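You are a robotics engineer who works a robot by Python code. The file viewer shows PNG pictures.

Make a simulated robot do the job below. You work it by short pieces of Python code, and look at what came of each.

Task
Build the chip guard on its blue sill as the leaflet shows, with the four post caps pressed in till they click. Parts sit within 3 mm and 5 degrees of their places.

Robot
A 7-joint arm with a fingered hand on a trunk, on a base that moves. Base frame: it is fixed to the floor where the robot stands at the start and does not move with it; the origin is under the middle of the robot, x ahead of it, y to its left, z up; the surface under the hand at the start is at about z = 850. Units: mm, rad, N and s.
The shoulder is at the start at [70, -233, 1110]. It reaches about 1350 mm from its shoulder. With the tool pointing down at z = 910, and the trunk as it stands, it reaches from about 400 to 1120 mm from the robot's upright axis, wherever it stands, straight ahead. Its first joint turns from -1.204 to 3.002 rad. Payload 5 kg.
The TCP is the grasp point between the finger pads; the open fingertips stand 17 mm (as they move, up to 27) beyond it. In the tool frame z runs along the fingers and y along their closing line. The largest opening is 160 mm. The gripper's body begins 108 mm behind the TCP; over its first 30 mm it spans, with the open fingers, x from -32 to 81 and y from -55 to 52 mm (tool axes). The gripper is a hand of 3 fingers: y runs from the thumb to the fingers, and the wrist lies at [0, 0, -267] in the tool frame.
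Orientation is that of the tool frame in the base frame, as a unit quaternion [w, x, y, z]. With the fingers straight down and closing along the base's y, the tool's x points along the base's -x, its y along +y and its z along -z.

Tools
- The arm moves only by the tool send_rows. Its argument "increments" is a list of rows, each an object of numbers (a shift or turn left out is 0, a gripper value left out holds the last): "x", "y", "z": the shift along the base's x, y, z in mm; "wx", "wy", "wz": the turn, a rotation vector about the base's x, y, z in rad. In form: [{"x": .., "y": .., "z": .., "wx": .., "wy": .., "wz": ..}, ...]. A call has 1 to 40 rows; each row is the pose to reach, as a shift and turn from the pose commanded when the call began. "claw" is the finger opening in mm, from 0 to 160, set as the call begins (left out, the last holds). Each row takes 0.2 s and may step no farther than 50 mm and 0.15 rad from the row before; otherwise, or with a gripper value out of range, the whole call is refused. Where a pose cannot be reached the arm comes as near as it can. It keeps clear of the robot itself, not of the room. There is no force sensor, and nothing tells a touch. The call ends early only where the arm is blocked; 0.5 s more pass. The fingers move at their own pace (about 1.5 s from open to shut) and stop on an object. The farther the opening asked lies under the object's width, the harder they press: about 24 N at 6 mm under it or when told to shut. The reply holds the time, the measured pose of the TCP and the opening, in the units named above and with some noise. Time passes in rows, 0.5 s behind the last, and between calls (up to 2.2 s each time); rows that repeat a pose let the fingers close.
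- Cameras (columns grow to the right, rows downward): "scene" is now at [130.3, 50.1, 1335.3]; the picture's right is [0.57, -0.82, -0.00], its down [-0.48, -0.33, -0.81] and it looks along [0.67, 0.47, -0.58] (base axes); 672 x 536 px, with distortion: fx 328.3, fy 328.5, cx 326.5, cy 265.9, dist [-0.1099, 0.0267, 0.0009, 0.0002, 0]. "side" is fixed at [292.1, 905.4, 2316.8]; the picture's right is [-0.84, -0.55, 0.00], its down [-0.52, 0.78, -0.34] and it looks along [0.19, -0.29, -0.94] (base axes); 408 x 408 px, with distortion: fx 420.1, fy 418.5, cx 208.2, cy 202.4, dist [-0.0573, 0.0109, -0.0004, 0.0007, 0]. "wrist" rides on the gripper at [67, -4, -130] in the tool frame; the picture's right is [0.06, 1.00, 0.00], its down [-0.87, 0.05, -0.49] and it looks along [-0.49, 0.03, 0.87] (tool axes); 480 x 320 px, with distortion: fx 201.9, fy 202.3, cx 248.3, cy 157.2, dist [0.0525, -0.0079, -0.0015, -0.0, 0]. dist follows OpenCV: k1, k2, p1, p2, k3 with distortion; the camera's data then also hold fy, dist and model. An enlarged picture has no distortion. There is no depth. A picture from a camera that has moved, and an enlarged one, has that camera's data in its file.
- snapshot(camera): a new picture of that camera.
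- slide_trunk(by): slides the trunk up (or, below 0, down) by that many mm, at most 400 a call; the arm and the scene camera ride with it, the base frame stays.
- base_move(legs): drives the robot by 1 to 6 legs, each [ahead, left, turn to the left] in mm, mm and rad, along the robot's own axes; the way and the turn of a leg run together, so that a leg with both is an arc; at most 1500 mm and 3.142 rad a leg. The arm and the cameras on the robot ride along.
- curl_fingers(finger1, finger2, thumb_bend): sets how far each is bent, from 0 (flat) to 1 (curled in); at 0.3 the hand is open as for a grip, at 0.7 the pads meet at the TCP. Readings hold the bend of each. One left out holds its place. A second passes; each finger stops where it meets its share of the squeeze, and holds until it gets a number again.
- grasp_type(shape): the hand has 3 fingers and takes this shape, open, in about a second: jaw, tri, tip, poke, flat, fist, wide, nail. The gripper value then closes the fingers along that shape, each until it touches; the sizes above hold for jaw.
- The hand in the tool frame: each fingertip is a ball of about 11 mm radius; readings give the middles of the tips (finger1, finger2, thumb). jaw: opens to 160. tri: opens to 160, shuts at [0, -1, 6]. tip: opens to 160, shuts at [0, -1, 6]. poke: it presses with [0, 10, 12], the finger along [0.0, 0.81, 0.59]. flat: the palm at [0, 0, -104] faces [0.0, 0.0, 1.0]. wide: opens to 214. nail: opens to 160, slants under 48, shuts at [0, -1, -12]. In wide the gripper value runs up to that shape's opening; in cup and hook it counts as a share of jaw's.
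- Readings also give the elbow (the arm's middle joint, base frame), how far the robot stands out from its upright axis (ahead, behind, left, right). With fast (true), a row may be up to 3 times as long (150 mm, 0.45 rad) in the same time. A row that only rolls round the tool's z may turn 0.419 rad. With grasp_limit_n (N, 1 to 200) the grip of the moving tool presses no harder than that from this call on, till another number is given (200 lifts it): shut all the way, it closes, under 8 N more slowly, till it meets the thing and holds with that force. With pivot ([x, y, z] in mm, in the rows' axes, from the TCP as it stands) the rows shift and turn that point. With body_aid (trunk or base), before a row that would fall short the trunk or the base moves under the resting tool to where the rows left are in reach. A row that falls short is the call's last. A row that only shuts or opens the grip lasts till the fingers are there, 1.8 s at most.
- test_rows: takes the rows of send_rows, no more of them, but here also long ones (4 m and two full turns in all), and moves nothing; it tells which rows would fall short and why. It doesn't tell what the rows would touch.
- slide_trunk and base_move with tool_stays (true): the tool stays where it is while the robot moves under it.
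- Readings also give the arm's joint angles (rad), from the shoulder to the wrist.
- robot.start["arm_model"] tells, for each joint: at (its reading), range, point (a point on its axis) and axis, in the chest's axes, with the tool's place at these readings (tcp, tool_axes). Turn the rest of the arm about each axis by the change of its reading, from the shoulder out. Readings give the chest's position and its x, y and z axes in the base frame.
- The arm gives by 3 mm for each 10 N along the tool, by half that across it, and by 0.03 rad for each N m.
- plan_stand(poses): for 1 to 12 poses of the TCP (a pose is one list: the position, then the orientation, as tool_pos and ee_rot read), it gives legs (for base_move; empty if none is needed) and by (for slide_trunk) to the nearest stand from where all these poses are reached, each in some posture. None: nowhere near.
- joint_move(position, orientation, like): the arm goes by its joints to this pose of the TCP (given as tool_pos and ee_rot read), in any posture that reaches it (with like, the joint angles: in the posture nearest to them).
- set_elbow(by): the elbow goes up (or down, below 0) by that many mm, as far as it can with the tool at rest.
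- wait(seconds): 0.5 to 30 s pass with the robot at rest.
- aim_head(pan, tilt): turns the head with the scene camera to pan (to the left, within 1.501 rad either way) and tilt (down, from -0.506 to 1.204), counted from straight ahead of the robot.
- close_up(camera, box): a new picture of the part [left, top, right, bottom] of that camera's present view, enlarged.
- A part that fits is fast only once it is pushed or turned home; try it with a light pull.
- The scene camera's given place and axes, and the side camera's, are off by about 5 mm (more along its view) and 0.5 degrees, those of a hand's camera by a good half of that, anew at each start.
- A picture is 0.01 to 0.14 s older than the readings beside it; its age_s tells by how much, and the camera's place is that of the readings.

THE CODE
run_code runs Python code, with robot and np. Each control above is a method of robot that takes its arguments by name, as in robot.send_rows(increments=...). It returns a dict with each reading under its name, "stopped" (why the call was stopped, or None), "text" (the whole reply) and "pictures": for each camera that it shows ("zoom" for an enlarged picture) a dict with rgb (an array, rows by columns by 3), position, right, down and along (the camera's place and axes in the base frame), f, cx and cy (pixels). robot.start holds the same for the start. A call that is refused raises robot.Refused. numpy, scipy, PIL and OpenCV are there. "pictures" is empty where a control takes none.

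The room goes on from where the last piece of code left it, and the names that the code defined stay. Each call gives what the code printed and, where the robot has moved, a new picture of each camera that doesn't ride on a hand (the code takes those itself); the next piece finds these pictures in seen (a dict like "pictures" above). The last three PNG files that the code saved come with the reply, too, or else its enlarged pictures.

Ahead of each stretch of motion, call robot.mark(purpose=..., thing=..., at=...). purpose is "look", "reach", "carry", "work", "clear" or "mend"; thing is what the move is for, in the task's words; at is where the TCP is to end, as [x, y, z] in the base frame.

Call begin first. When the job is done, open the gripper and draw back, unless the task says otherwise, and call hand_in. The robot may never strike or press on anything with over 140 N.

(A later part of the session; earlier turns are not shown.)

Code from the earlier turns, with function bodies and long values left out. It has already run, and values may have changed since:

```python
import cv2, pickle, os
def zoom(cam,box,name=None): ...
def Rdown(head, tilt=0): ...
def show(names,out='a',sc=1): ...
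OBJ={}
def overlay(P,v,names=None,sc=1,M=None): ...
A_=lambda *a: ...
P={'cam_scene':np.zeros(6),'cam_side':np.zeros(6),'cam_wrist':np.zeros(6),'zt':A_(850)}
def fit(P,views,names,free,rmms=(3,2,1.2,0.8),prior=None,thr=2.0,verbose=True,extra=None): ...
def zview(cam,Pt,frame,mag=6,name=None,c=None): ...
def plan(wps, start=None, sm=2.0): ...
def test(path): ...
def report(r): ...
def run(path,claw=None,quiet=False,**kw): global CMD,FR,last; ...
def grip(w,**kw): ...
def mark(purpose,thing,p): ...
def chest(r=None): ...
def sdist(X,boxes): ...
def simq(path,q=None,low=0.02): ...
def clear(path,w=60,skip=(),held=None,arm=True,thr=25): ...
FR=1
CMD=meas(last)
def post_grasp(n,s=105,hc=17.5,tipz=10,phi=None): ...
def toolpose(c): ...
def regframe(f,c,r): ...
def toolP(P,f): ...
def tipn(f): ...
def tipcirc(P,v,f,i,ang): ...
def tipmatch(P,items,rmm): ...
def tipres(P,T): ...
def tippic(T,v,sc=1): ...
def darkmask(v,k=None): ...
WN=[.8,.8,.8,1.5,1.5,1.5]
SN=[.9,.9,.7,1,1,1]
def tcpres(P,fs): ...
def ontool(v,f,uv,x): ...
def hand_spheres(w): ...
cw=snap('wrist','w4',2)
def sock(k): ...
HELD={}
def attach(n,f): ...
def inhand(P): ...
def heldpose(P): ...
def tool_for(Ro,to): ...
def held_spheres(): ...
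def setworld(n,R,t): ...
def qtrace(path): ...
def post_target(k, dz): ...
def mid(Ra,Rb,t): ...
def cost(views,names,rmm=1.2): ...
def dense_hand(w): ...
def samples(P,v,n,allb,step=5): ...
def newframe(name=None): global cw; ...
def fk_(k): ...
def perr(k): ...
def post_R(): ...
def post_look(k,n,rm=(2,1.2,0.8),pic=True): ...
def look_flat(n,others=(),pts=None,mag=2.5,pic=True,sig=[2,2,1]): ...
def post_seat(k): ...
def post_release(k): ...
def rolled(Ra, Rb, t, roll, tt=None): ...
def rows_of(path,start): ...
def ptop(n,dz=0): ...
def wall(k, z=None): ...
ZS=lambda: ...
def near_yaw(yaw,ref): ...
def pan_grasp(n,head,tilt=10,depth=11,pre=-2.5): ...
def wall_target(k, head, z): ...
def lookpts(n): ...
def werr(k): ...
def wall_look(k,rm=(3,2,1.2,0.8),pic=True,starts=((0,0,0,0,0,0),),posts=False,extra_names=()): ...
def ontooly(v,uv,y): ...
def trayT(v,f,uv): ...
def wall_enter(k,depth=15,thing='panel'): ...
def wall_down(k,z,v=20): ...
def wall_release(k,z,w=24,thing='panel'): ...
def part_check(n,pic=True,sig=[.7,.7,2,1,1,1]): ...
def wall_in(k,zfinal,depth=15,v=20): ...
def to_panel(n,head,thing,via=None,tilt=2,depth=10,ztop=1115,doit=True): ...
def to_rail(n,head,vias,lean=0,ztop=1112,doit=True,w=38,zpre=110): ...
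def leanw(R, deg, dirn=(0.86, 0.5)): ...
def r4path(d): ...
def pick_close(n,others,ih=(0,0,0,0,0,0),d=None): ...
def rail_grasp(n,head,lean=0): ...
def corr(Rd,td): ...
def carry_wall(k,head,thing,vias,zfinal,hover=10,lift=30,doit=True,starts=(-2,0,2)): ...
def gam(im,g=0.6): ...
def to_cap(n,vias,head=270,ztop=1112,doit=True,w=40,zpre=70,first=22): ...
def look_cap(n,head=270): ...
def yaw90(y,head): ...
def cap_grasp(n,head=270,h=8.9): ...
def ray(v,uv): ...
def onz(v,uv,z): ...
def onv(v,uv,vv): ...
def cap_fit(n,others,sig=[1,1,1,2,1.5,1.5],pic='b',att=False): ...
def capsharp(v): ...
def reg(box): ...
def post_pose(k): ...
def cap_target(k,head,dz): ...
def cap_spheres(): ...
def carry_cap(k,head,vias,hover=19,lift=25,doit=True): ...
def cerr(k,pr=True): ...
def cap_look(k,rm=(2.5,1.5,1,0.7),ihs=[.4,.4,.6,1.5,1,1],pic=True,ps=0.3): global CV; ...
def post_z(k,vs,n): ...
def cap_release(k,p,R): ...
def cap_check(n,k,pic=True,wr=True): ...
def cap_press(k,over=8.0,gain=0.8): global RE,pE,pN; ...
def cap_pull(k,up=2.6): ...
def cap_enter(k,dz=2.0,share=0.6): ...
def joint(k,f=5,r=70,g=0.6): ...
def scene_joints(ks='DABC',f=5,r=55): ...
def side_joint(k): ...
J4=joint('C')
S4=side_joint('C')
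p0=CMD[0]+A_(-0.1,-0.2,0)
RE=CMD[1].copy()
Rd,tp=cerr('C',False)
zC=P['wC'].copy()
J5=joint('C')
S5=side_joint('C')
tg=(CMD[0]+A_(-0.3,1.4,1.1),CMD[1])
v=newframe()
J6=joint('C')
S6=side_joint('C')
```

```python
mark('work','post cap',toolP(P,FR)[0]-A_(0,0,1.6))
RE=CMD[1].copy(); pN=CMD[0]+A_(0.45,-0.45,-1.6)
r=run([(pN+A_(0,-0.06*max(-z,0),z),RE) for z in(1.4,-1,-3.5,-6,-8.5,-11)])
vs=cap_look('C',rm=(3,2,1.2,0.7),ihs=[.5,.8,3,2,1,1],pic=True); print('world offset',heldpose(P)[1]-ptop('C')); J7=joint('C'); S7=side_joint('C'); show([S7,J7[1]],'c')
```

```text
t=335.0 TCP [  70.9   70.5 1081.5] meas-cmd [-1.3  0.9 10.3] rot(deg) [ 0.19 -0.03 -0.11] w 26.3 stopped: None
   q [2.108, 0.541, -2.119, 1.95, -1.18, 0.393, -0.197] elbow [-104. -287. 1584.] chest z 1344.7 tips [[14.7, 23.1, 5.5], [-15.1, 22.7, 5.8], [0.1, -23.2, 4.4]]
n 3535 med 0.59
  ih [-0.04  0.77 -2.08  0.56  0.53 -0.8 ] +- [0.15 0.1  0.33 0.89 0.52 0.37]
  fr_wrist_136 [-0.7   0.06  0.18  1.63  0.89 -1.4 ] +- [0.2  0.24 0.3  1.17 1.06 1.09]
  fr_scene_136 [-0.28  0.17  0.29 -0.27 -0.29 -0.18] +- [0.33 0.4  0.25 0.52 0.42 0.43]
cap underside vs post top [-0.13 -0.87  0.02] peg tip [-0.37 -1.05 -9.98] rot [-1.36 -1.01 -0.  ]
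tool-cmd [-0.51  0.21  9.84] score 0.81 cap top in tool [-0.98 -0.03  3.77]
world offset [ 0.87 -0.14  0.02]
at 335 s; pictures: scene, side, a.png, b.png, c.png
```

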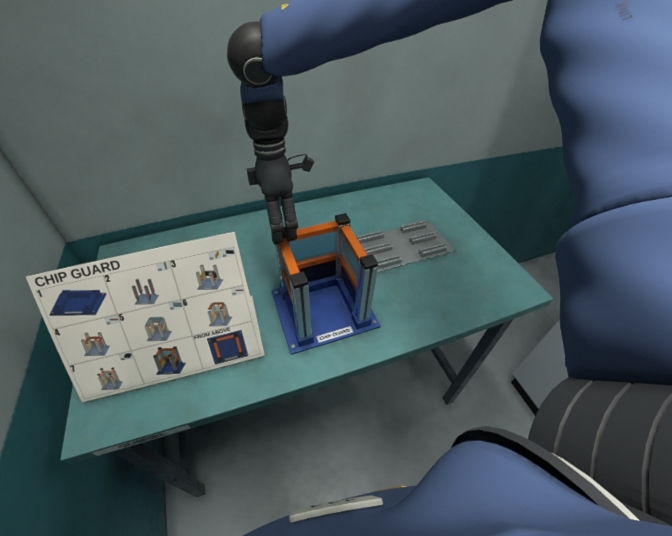

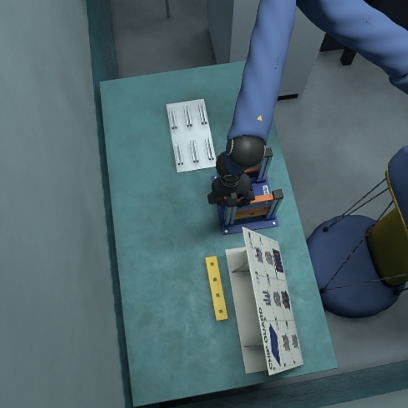

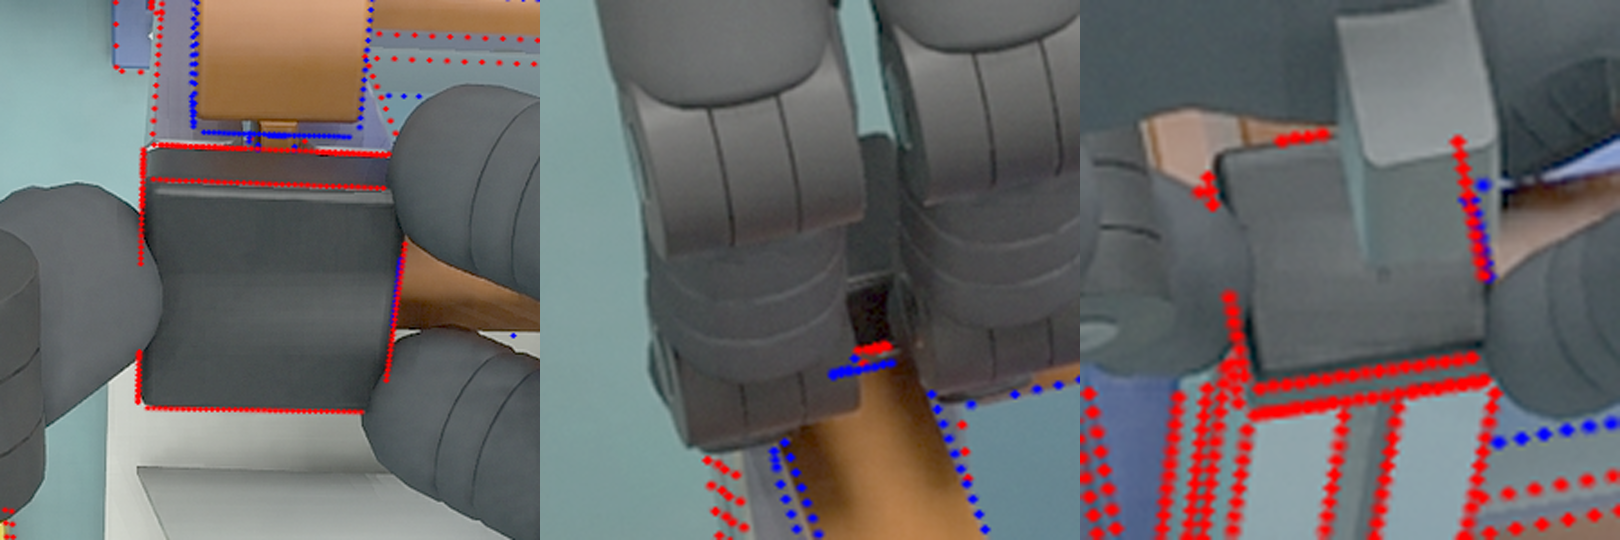

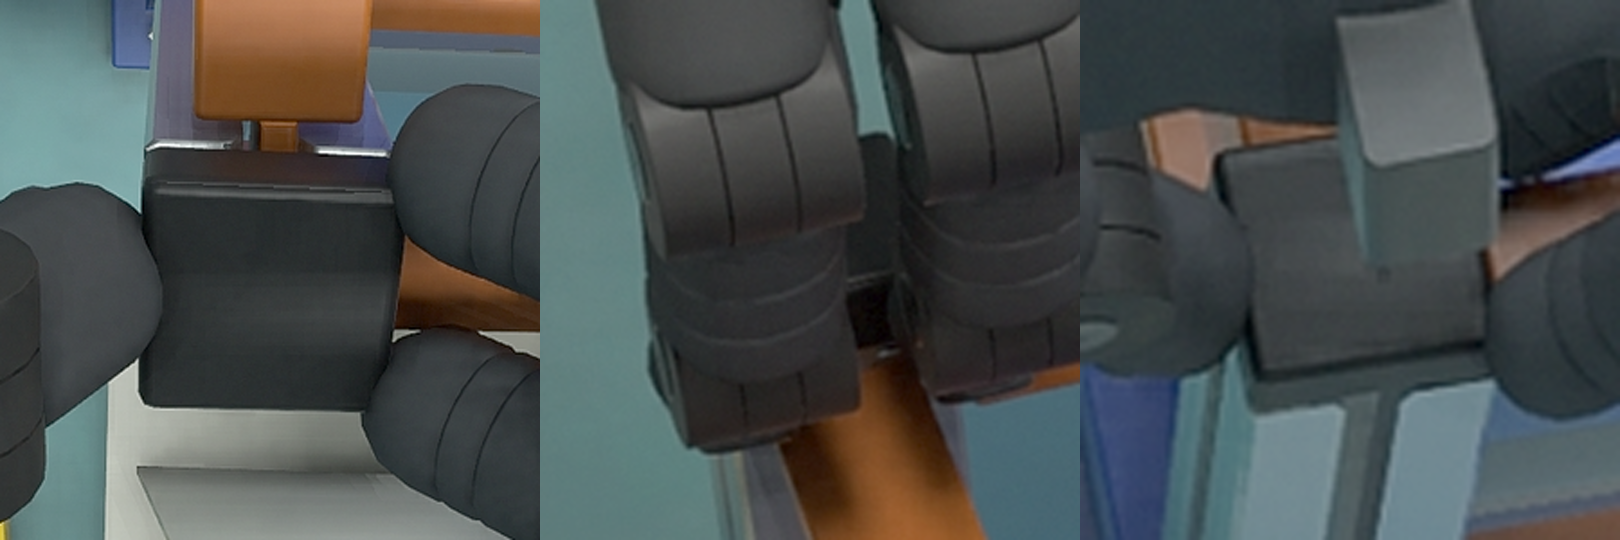

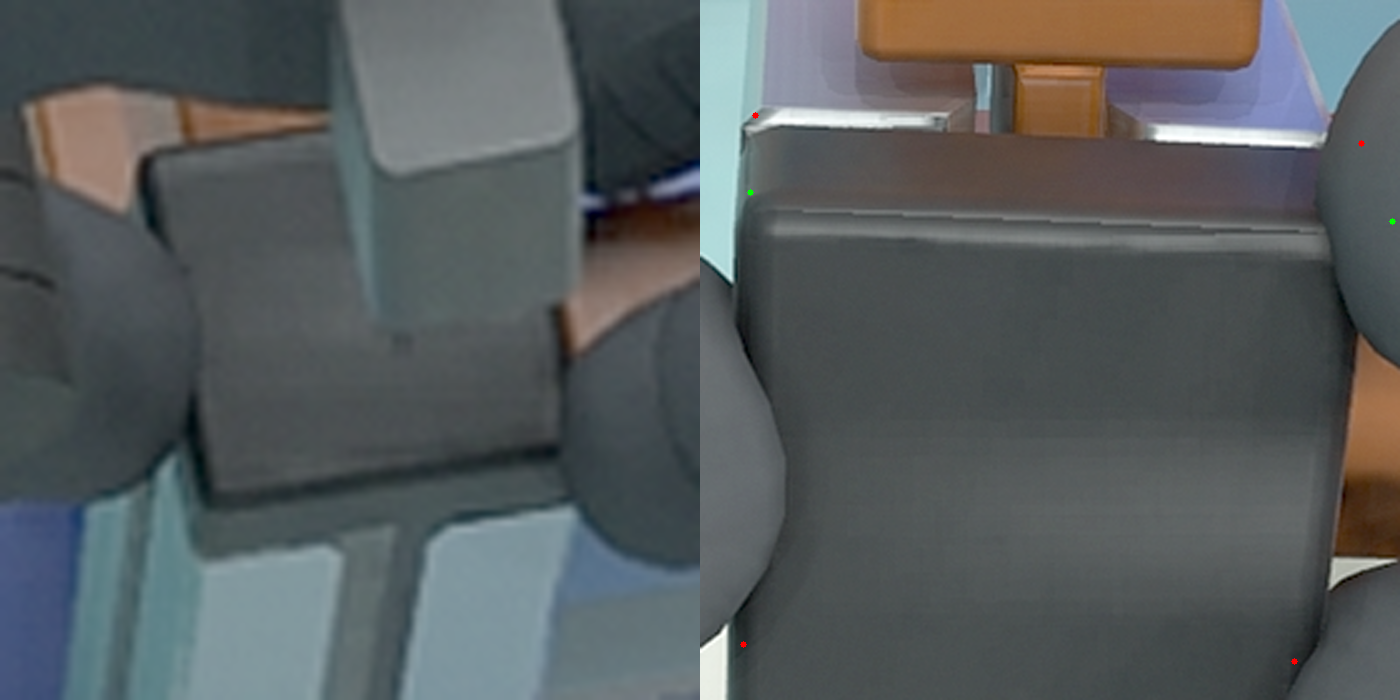

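```python
r=cap_pull('C',2.0)
vs=cap_look('C',rm=(3,2,1.2,0.7),ihs=[.5,.8,3,1.5,0.5,1],pic=False); J8=joint('C'); S8=side_joint('C'); show([S8,J8[1]],'b')
```

```text
t=336.6 TCP [  69.2   71.8 1083.6] meas-cmd [-3.   1.5 -0.6] rot(deg) [-0.    0.13  0.15] w 25.8 stopped: None
   q [2.119, 0.536, -2.124, 1.957, -1.175, 0.398, -0.19] elbow [-106. -284. 1589.] chest z 1345.1 tips [[14.7, 23.1, 5.5], [-15.1, 22.7, 5.8], [0.1, -23.2, 4.4]]
n 3613 med 0.67
  ih [ 0.13  0.8  -1.27  0.59  0.73 -1.02] +- [0.17 0.1  0.37 0.84 0.4  0.38]
  fr_wrist_137 [-0.49 -0.12 -0.06  0.89  0.57 -0.45] +- [0.21 0.24 0.34 1.1  1.1  1.09]
  fr_scene_137 [-0.27  0.25 -0.02 -0.39 -0.21 -0.06] +- [0.33 0.4  0.25 0.52 0.43 0.43]
cap underside vs post top [1.17 0.07 1.9 ] peg tip [ 0.88 -0.1  -8.09] rot [-1.69 -0.91  0.39]
tool-cmd [-1.32  1.09 -0.46] score 0.78 cap top in tool [-0.81  0.    4.59]
at 337 s; pictures: scene, side, b.png
```

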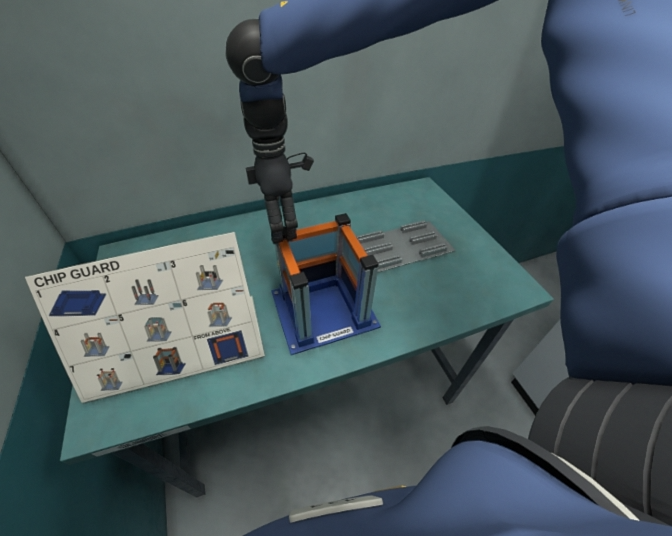

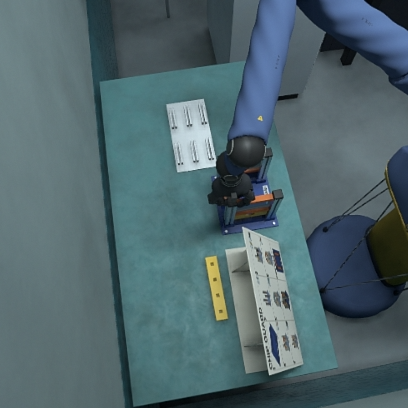

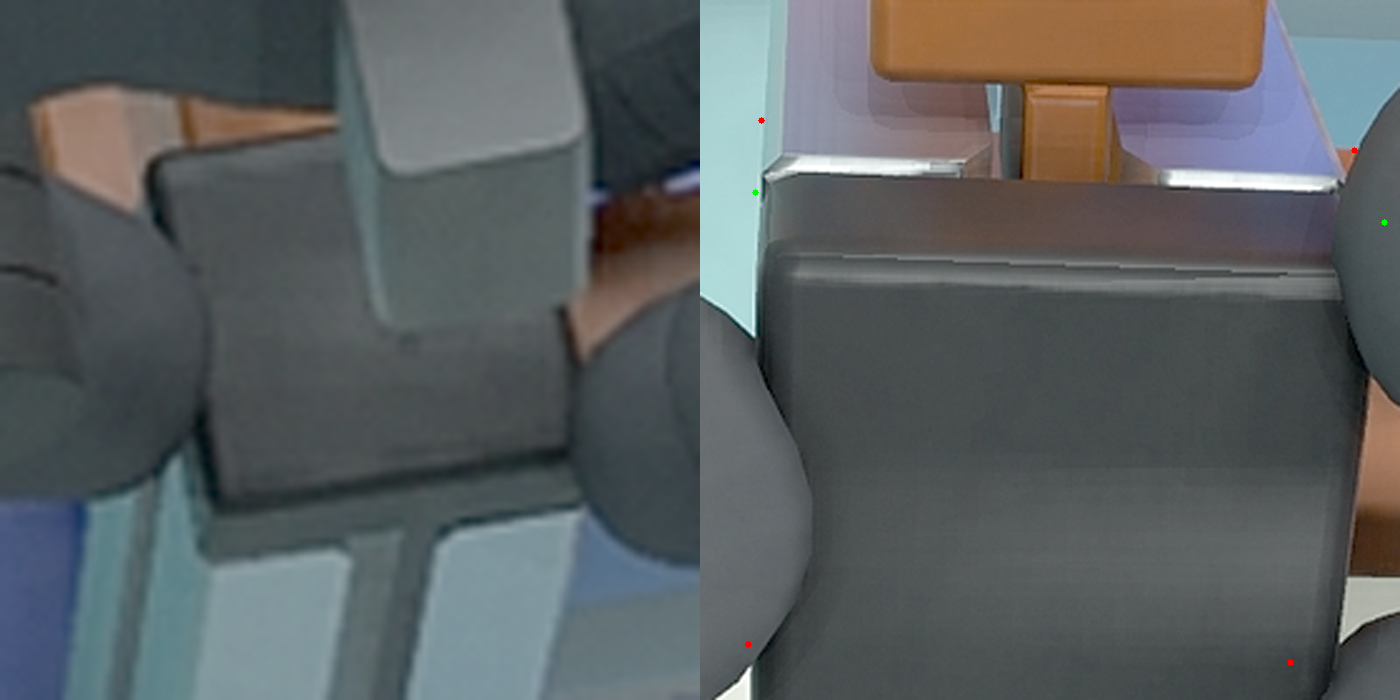

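```python
r=cap_release('C',pN-A_(0,0,1.0),RE)
zC=P['wC'][2]; vs=cap_check('c4','C'); P['wC'][2]=zC; print('cap - post top',OBJ['c4'][1](P)[1]-ptop('C')); J9=joint('C'); S9=side_joint('C'); show([S9,J9[1]],'b')
p0,R0=CMD; pF=A_(150,20,1220); RF=Rdown(270)
path=plan([(p0+A_(0,0,22),R0,22),(p0+A_(3,0,55),R0,40),(pF,RF,42)]); print(clear(path,44,thr=40)); tx=test(path); print(tx)
```

```text
t=339.0 TCP [  71.5   71.5 1082.5] meas-cmd [-0.6  1.2  1.3] rot(deg) [0.05 0.28 0.04] w 41.8 stopped: None
   q [2.115, 0.538, -2.124, 1.953, -1.175, 0.398, -0.194] elbow [-105. -286. 1589.] chest z 1345.1 tips [[14.4, 32.3, 5.8], [-14.9, 32.2, 6.3], [0.1, -31.7, 4.8]]
c4 on C offset [ 0.54 -0.03  0.35] rot [-0.98 -0.47  0.15] post moved [ 0.22 -0.07  0.39 -0.05  0.11  0.1 ] score 0.79
cap - post top [0.03 0.54 0.74]
7 rows; near: {('hand', 'C'): (10.9, 0), ('hand', 'R1'): (7.7, 0), ('hand', 'R6'): (17.9, 0), ('hand', 'G1'): (31.9, 0), ('hand', 'G2'): (25.4, 0), ('hand', 'c4'): (7.1, 0)}
   sim q [ 2.27  0.54 -2.15  1.75 -1.29  0.54 -0.42] elbow [-146. -294. 1649.] maxerr 0.000
every row is in reach
at 339 s; pictures: scene, side, b.png
```

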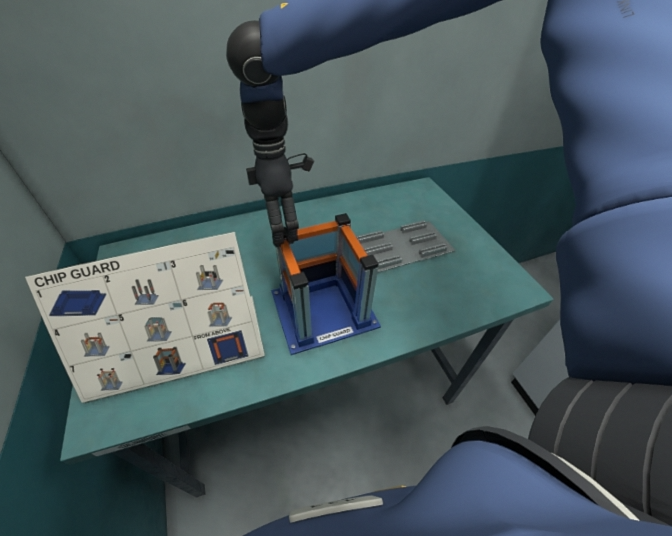

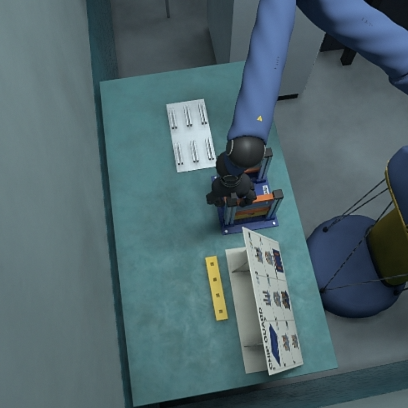

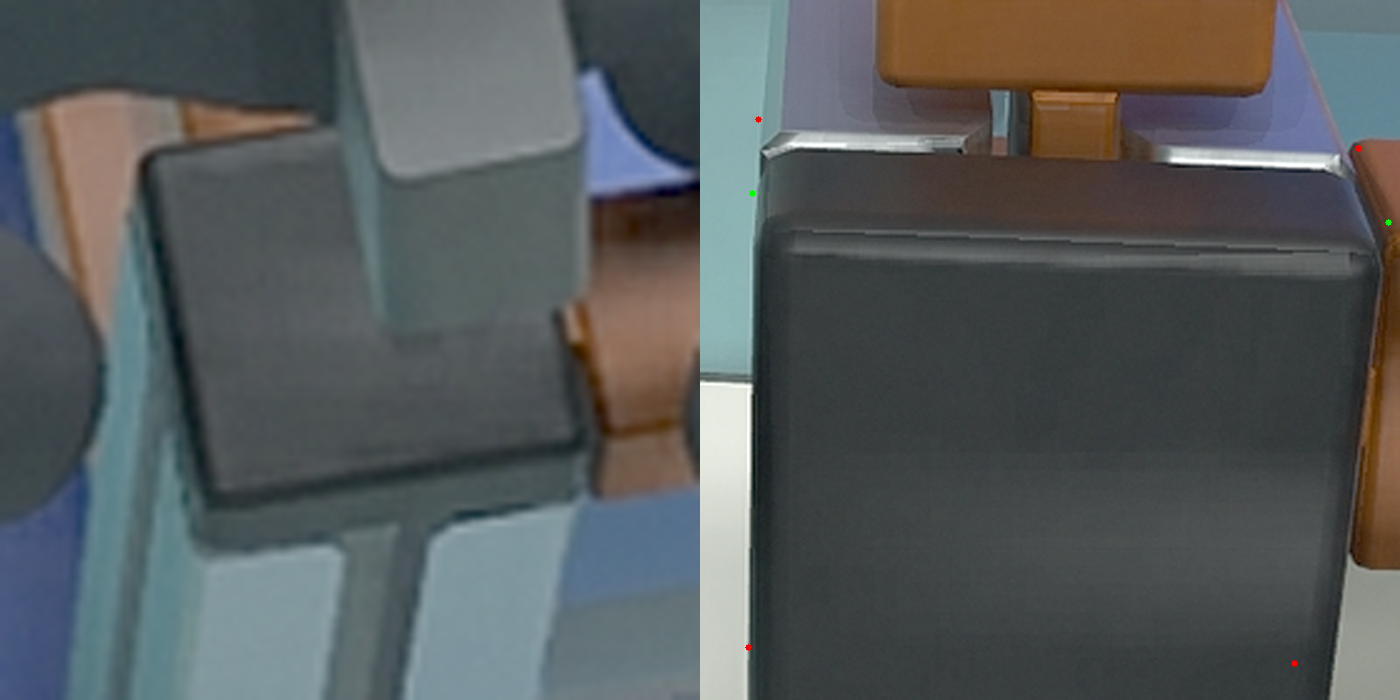

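```python
pF=A_(130,-20,1220)
path=plan([(p0+A_(0,0,22),R0,22),(p0+A_(3,0,55),R0,40),(pF,RF,42)]); print(clear(path,44,thr=40)); tx=test(path); print(tx)
if tx.startswith('every'):
    mark('clear','chip guard',pF); run(path)
o,vs=scene_joints('DABC',f=4); show(o,'a')
zs=zview('scene',[-10,0,965],FR,3.6); zd=zview('side',[-10,0,965],FR,4); zl=zoom('scene',[140,320,260,400])
show([gam(zs.rgb,0.8),cv2.resize(gam(zd.rgb,0.8),(536,536),interpolation=cv2.INTER_CUBIC),gam(zl['rgb'],0.8)],'b')
```

```text
7 rows; near: {('hand', 'C'): (11.1, 0), ('hand', 'R1'): (8.0, 0), ('hand', 'R6'): (18.1, 0), ('hand', 'G1'): (32.1, 0), ('hand', 'G2'): (25.7, 0), ('hand', 'c4'): (7.2, 0)}
   sim q [ 2.3   0.61 -2.17  1.81 -1.3   0.53 -0.44] elbow [-169. -331. 1646.] maxerr 0.000
every row is in reach
t=340.8 TCP [ 127.4  -18.9 1221.3] meas-cmd [-2.6  1.1  1.3] rot(deg) [0.27 0.24 0.33] w 40.0 stopped: None
   q [2.306, 0.616, -2.162, 1.82, -1.307, 0.531, -0.44] elbow [-169. -330. 1650.] chest z 1345.3 tips [[15.0, 31.3, 6.3], [-14.9, 30.0, 6.8], [0.1, -31.7, 4.8]]
at 341 s; pictures: scene, side, a.png, b.png
```

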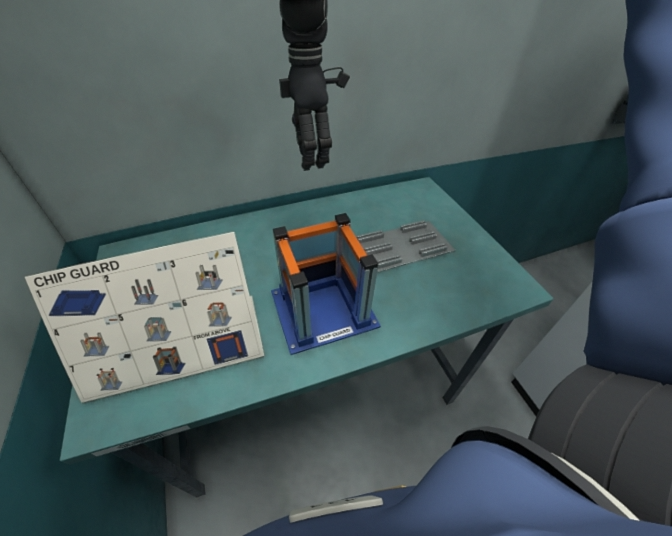

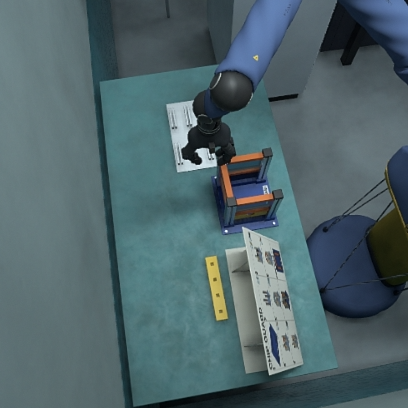

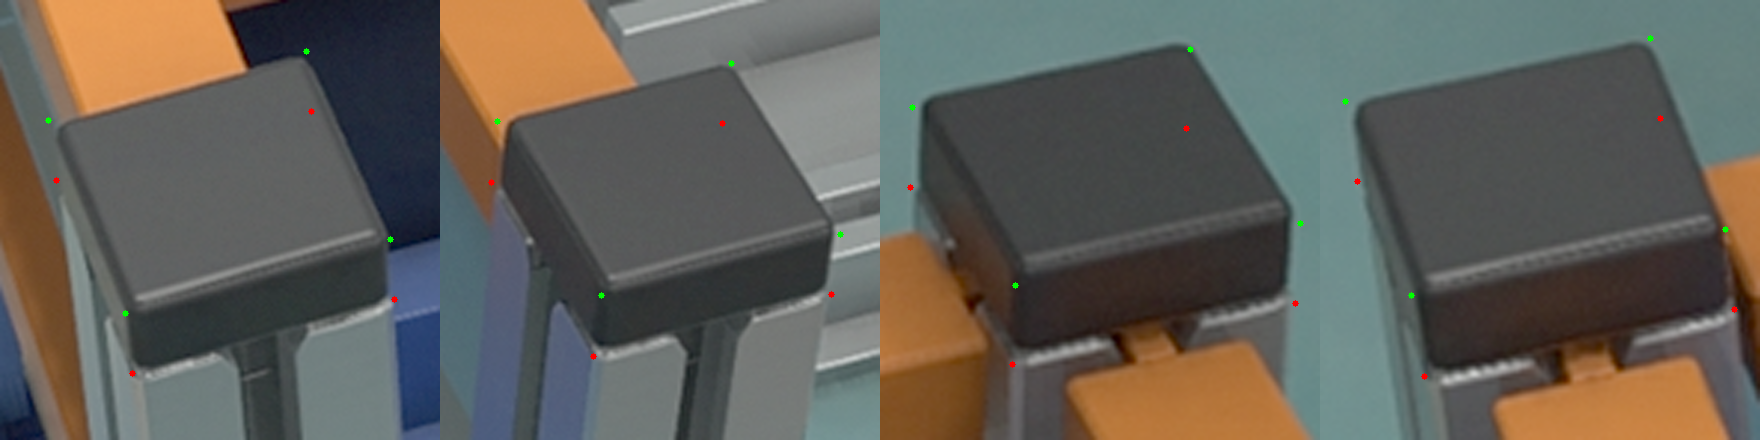

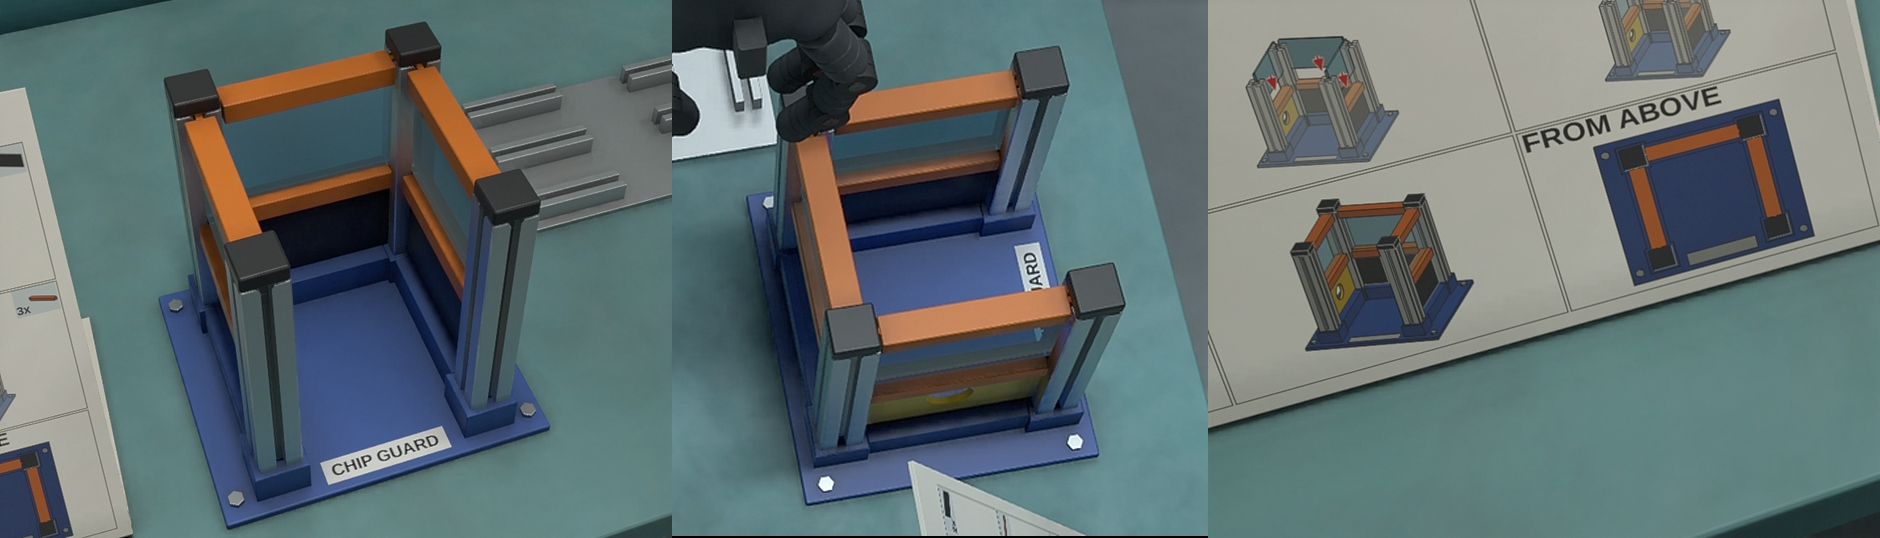

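```python
v=newframe()
vs=[zview('scene',[-10,0,965],FR,4),zview('side',[-10,0,965],FR,5),zview('scene',[0,0,1040],FR,6),zview('scene',[-30,0,910],FR,6),v,zview('wrist',[0,0,1000],FR,2,c=cw)]
fit(P,vs,['sill','A','B','C','D'],{fk_('scene'):SN,fk_('wrist'):WN},rmms=(2,1),verbose=False,extra=lambda P:tcpres(P,[FR]))
Rs,ts=OBJ['sill'][1](P)
parts=['A','B','C','D','Y','K1','K2','R4','R5','R2','G2','G1','G3','R1','R6','R3','c1','c2','c3','c4']
for n in parts:
    old=P['w'+n].copy(); sg=[.7,.7,1.5,.4,.4,1] if n in 'ABCD' else [1,1,2,1,1,1]
    fit(P,vs,[n],{'w'+n:sg},rmms=(2,1.2,0.8),verbose=False)
    R,t=OBJ[n][1](P); Q=Rs.T@R; tilt=np.degrees(np.arccos(np.abs(Q[2]).max())); yaw=(np.degrees(np.arctan2(Q[1,0],Q[0,0]))+45)%90-45
    print(n,'in sill frame',np.round(Rs.T@(t-ts),1),'tilt %.1f yaw %.1f'%(tilt,yaw),'change',np.round(P['w'+n][:3]-old[:3],1))
show([overlay(P,vs[0]),overlay(P,vs[1]),gam(vs[5].rgb,0.8)],'a')
```

```text
A in sill frame [-75.5 -75.   33.1] tilt 0.2 yaw -0.7 change [-0.1 -0.   0.6]
B in sill frame [ 75.1 -75.1  33.1] tilt 0.1 yaw -0.8 change [ 0.2 -0.2  0.5]
C in sill frame [75.  74.8 33.1] tilt 0.1 yaw -0.9 change [0. 0. 0.]
D in sill frame [-75.3  74.9  32.9] tilt 0.2 yaw 1.1 change [-0.3 -0.   0. ]
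Y in sill frame [ 0.3 74.8 34.5] tilt 0.5 yaw 0.1 change [-0.  -0.2  0.1]
K1 in sill frame [74.7  0.1 34. ] tilt 0.1 yaw 0.4 change [ 0.3  0.  -0.3]
K2 in sill frame [ -0.2 -74.8  35. ] tilt 0.3 yaw 0.1 change [-0.   0.1  0.3]
R4 in sill frame [ -0.1  75.8 112.2] tilt 1.4 yaw -0.6 change [-0.2  0.3  0.7]
R5 in sill frame [ 74.9   0.1 110.3] tilt 0.5 yaw 0.0 change [ 0.6 -0.2 -0.7]
R2 in sill frame [ -0.5 -74.3 111.3] tilt 0.5 yaw -0.2 change [-0.3 -0.1  0.3]
G2 in sill frame [ -0.3  75.2 120.1] tilt 0.7 yaw 0.0 change [-0.3 -0.   0.2]
G1 in sill frame [ 75.1   0.2 119.3] tilt 0.2 yaw -0.1 change [ 0.2  0.  -0.3]
G3 in sill frame [  0.8 -73.3 122.6] tilt 0.6 yaw 0.3 change [0.2 0.2 0.9]
R1 in sill frame [ -0.   75.5 209.3] tilt 0.9 yaw -0.0 change [-0.1 -0.   2.1]
R6 in sill frame [ 74.8  -0.8 207. ] tilt 1.1 yaw 0.5 change [-0.  -1.2  0.3]
R3 in sill frame [ -0.5 -74.6 206.6] tilt 0.1 yaw -0.1 change [-0.6  0.5 -0.5]
c1 in sill frame [-75.1  75.  216.6] tilt 0.6 yaw 1.1 change [-0.4  0.   0.3]
c2 in sill frame [-75.4 -75.2 216.9] tilt 0.6 yaw -0.3 change [-0.8 -0.3  1. ]
c3 in sill frame [ 75.3 -75.2 216.8] tilt 0.5 yaw -0.7 change [ 0.4 -0.4  0.6]
c4 in sill frame [ 75.1  75.  216.9] tilt 0.7 yaw -0.8 change [-0.5 -0.6 -0.2]
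at 341 s; pictures: a.png
```

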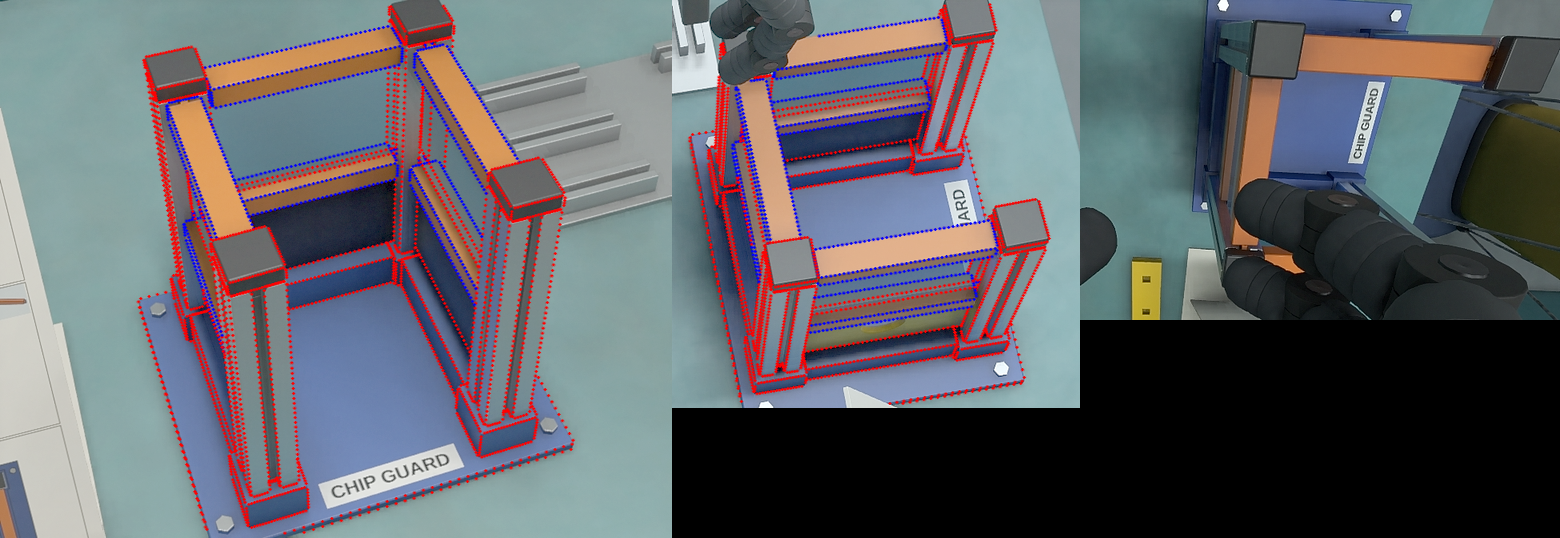

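Request:
hand_in()

```text
Handed in.
```

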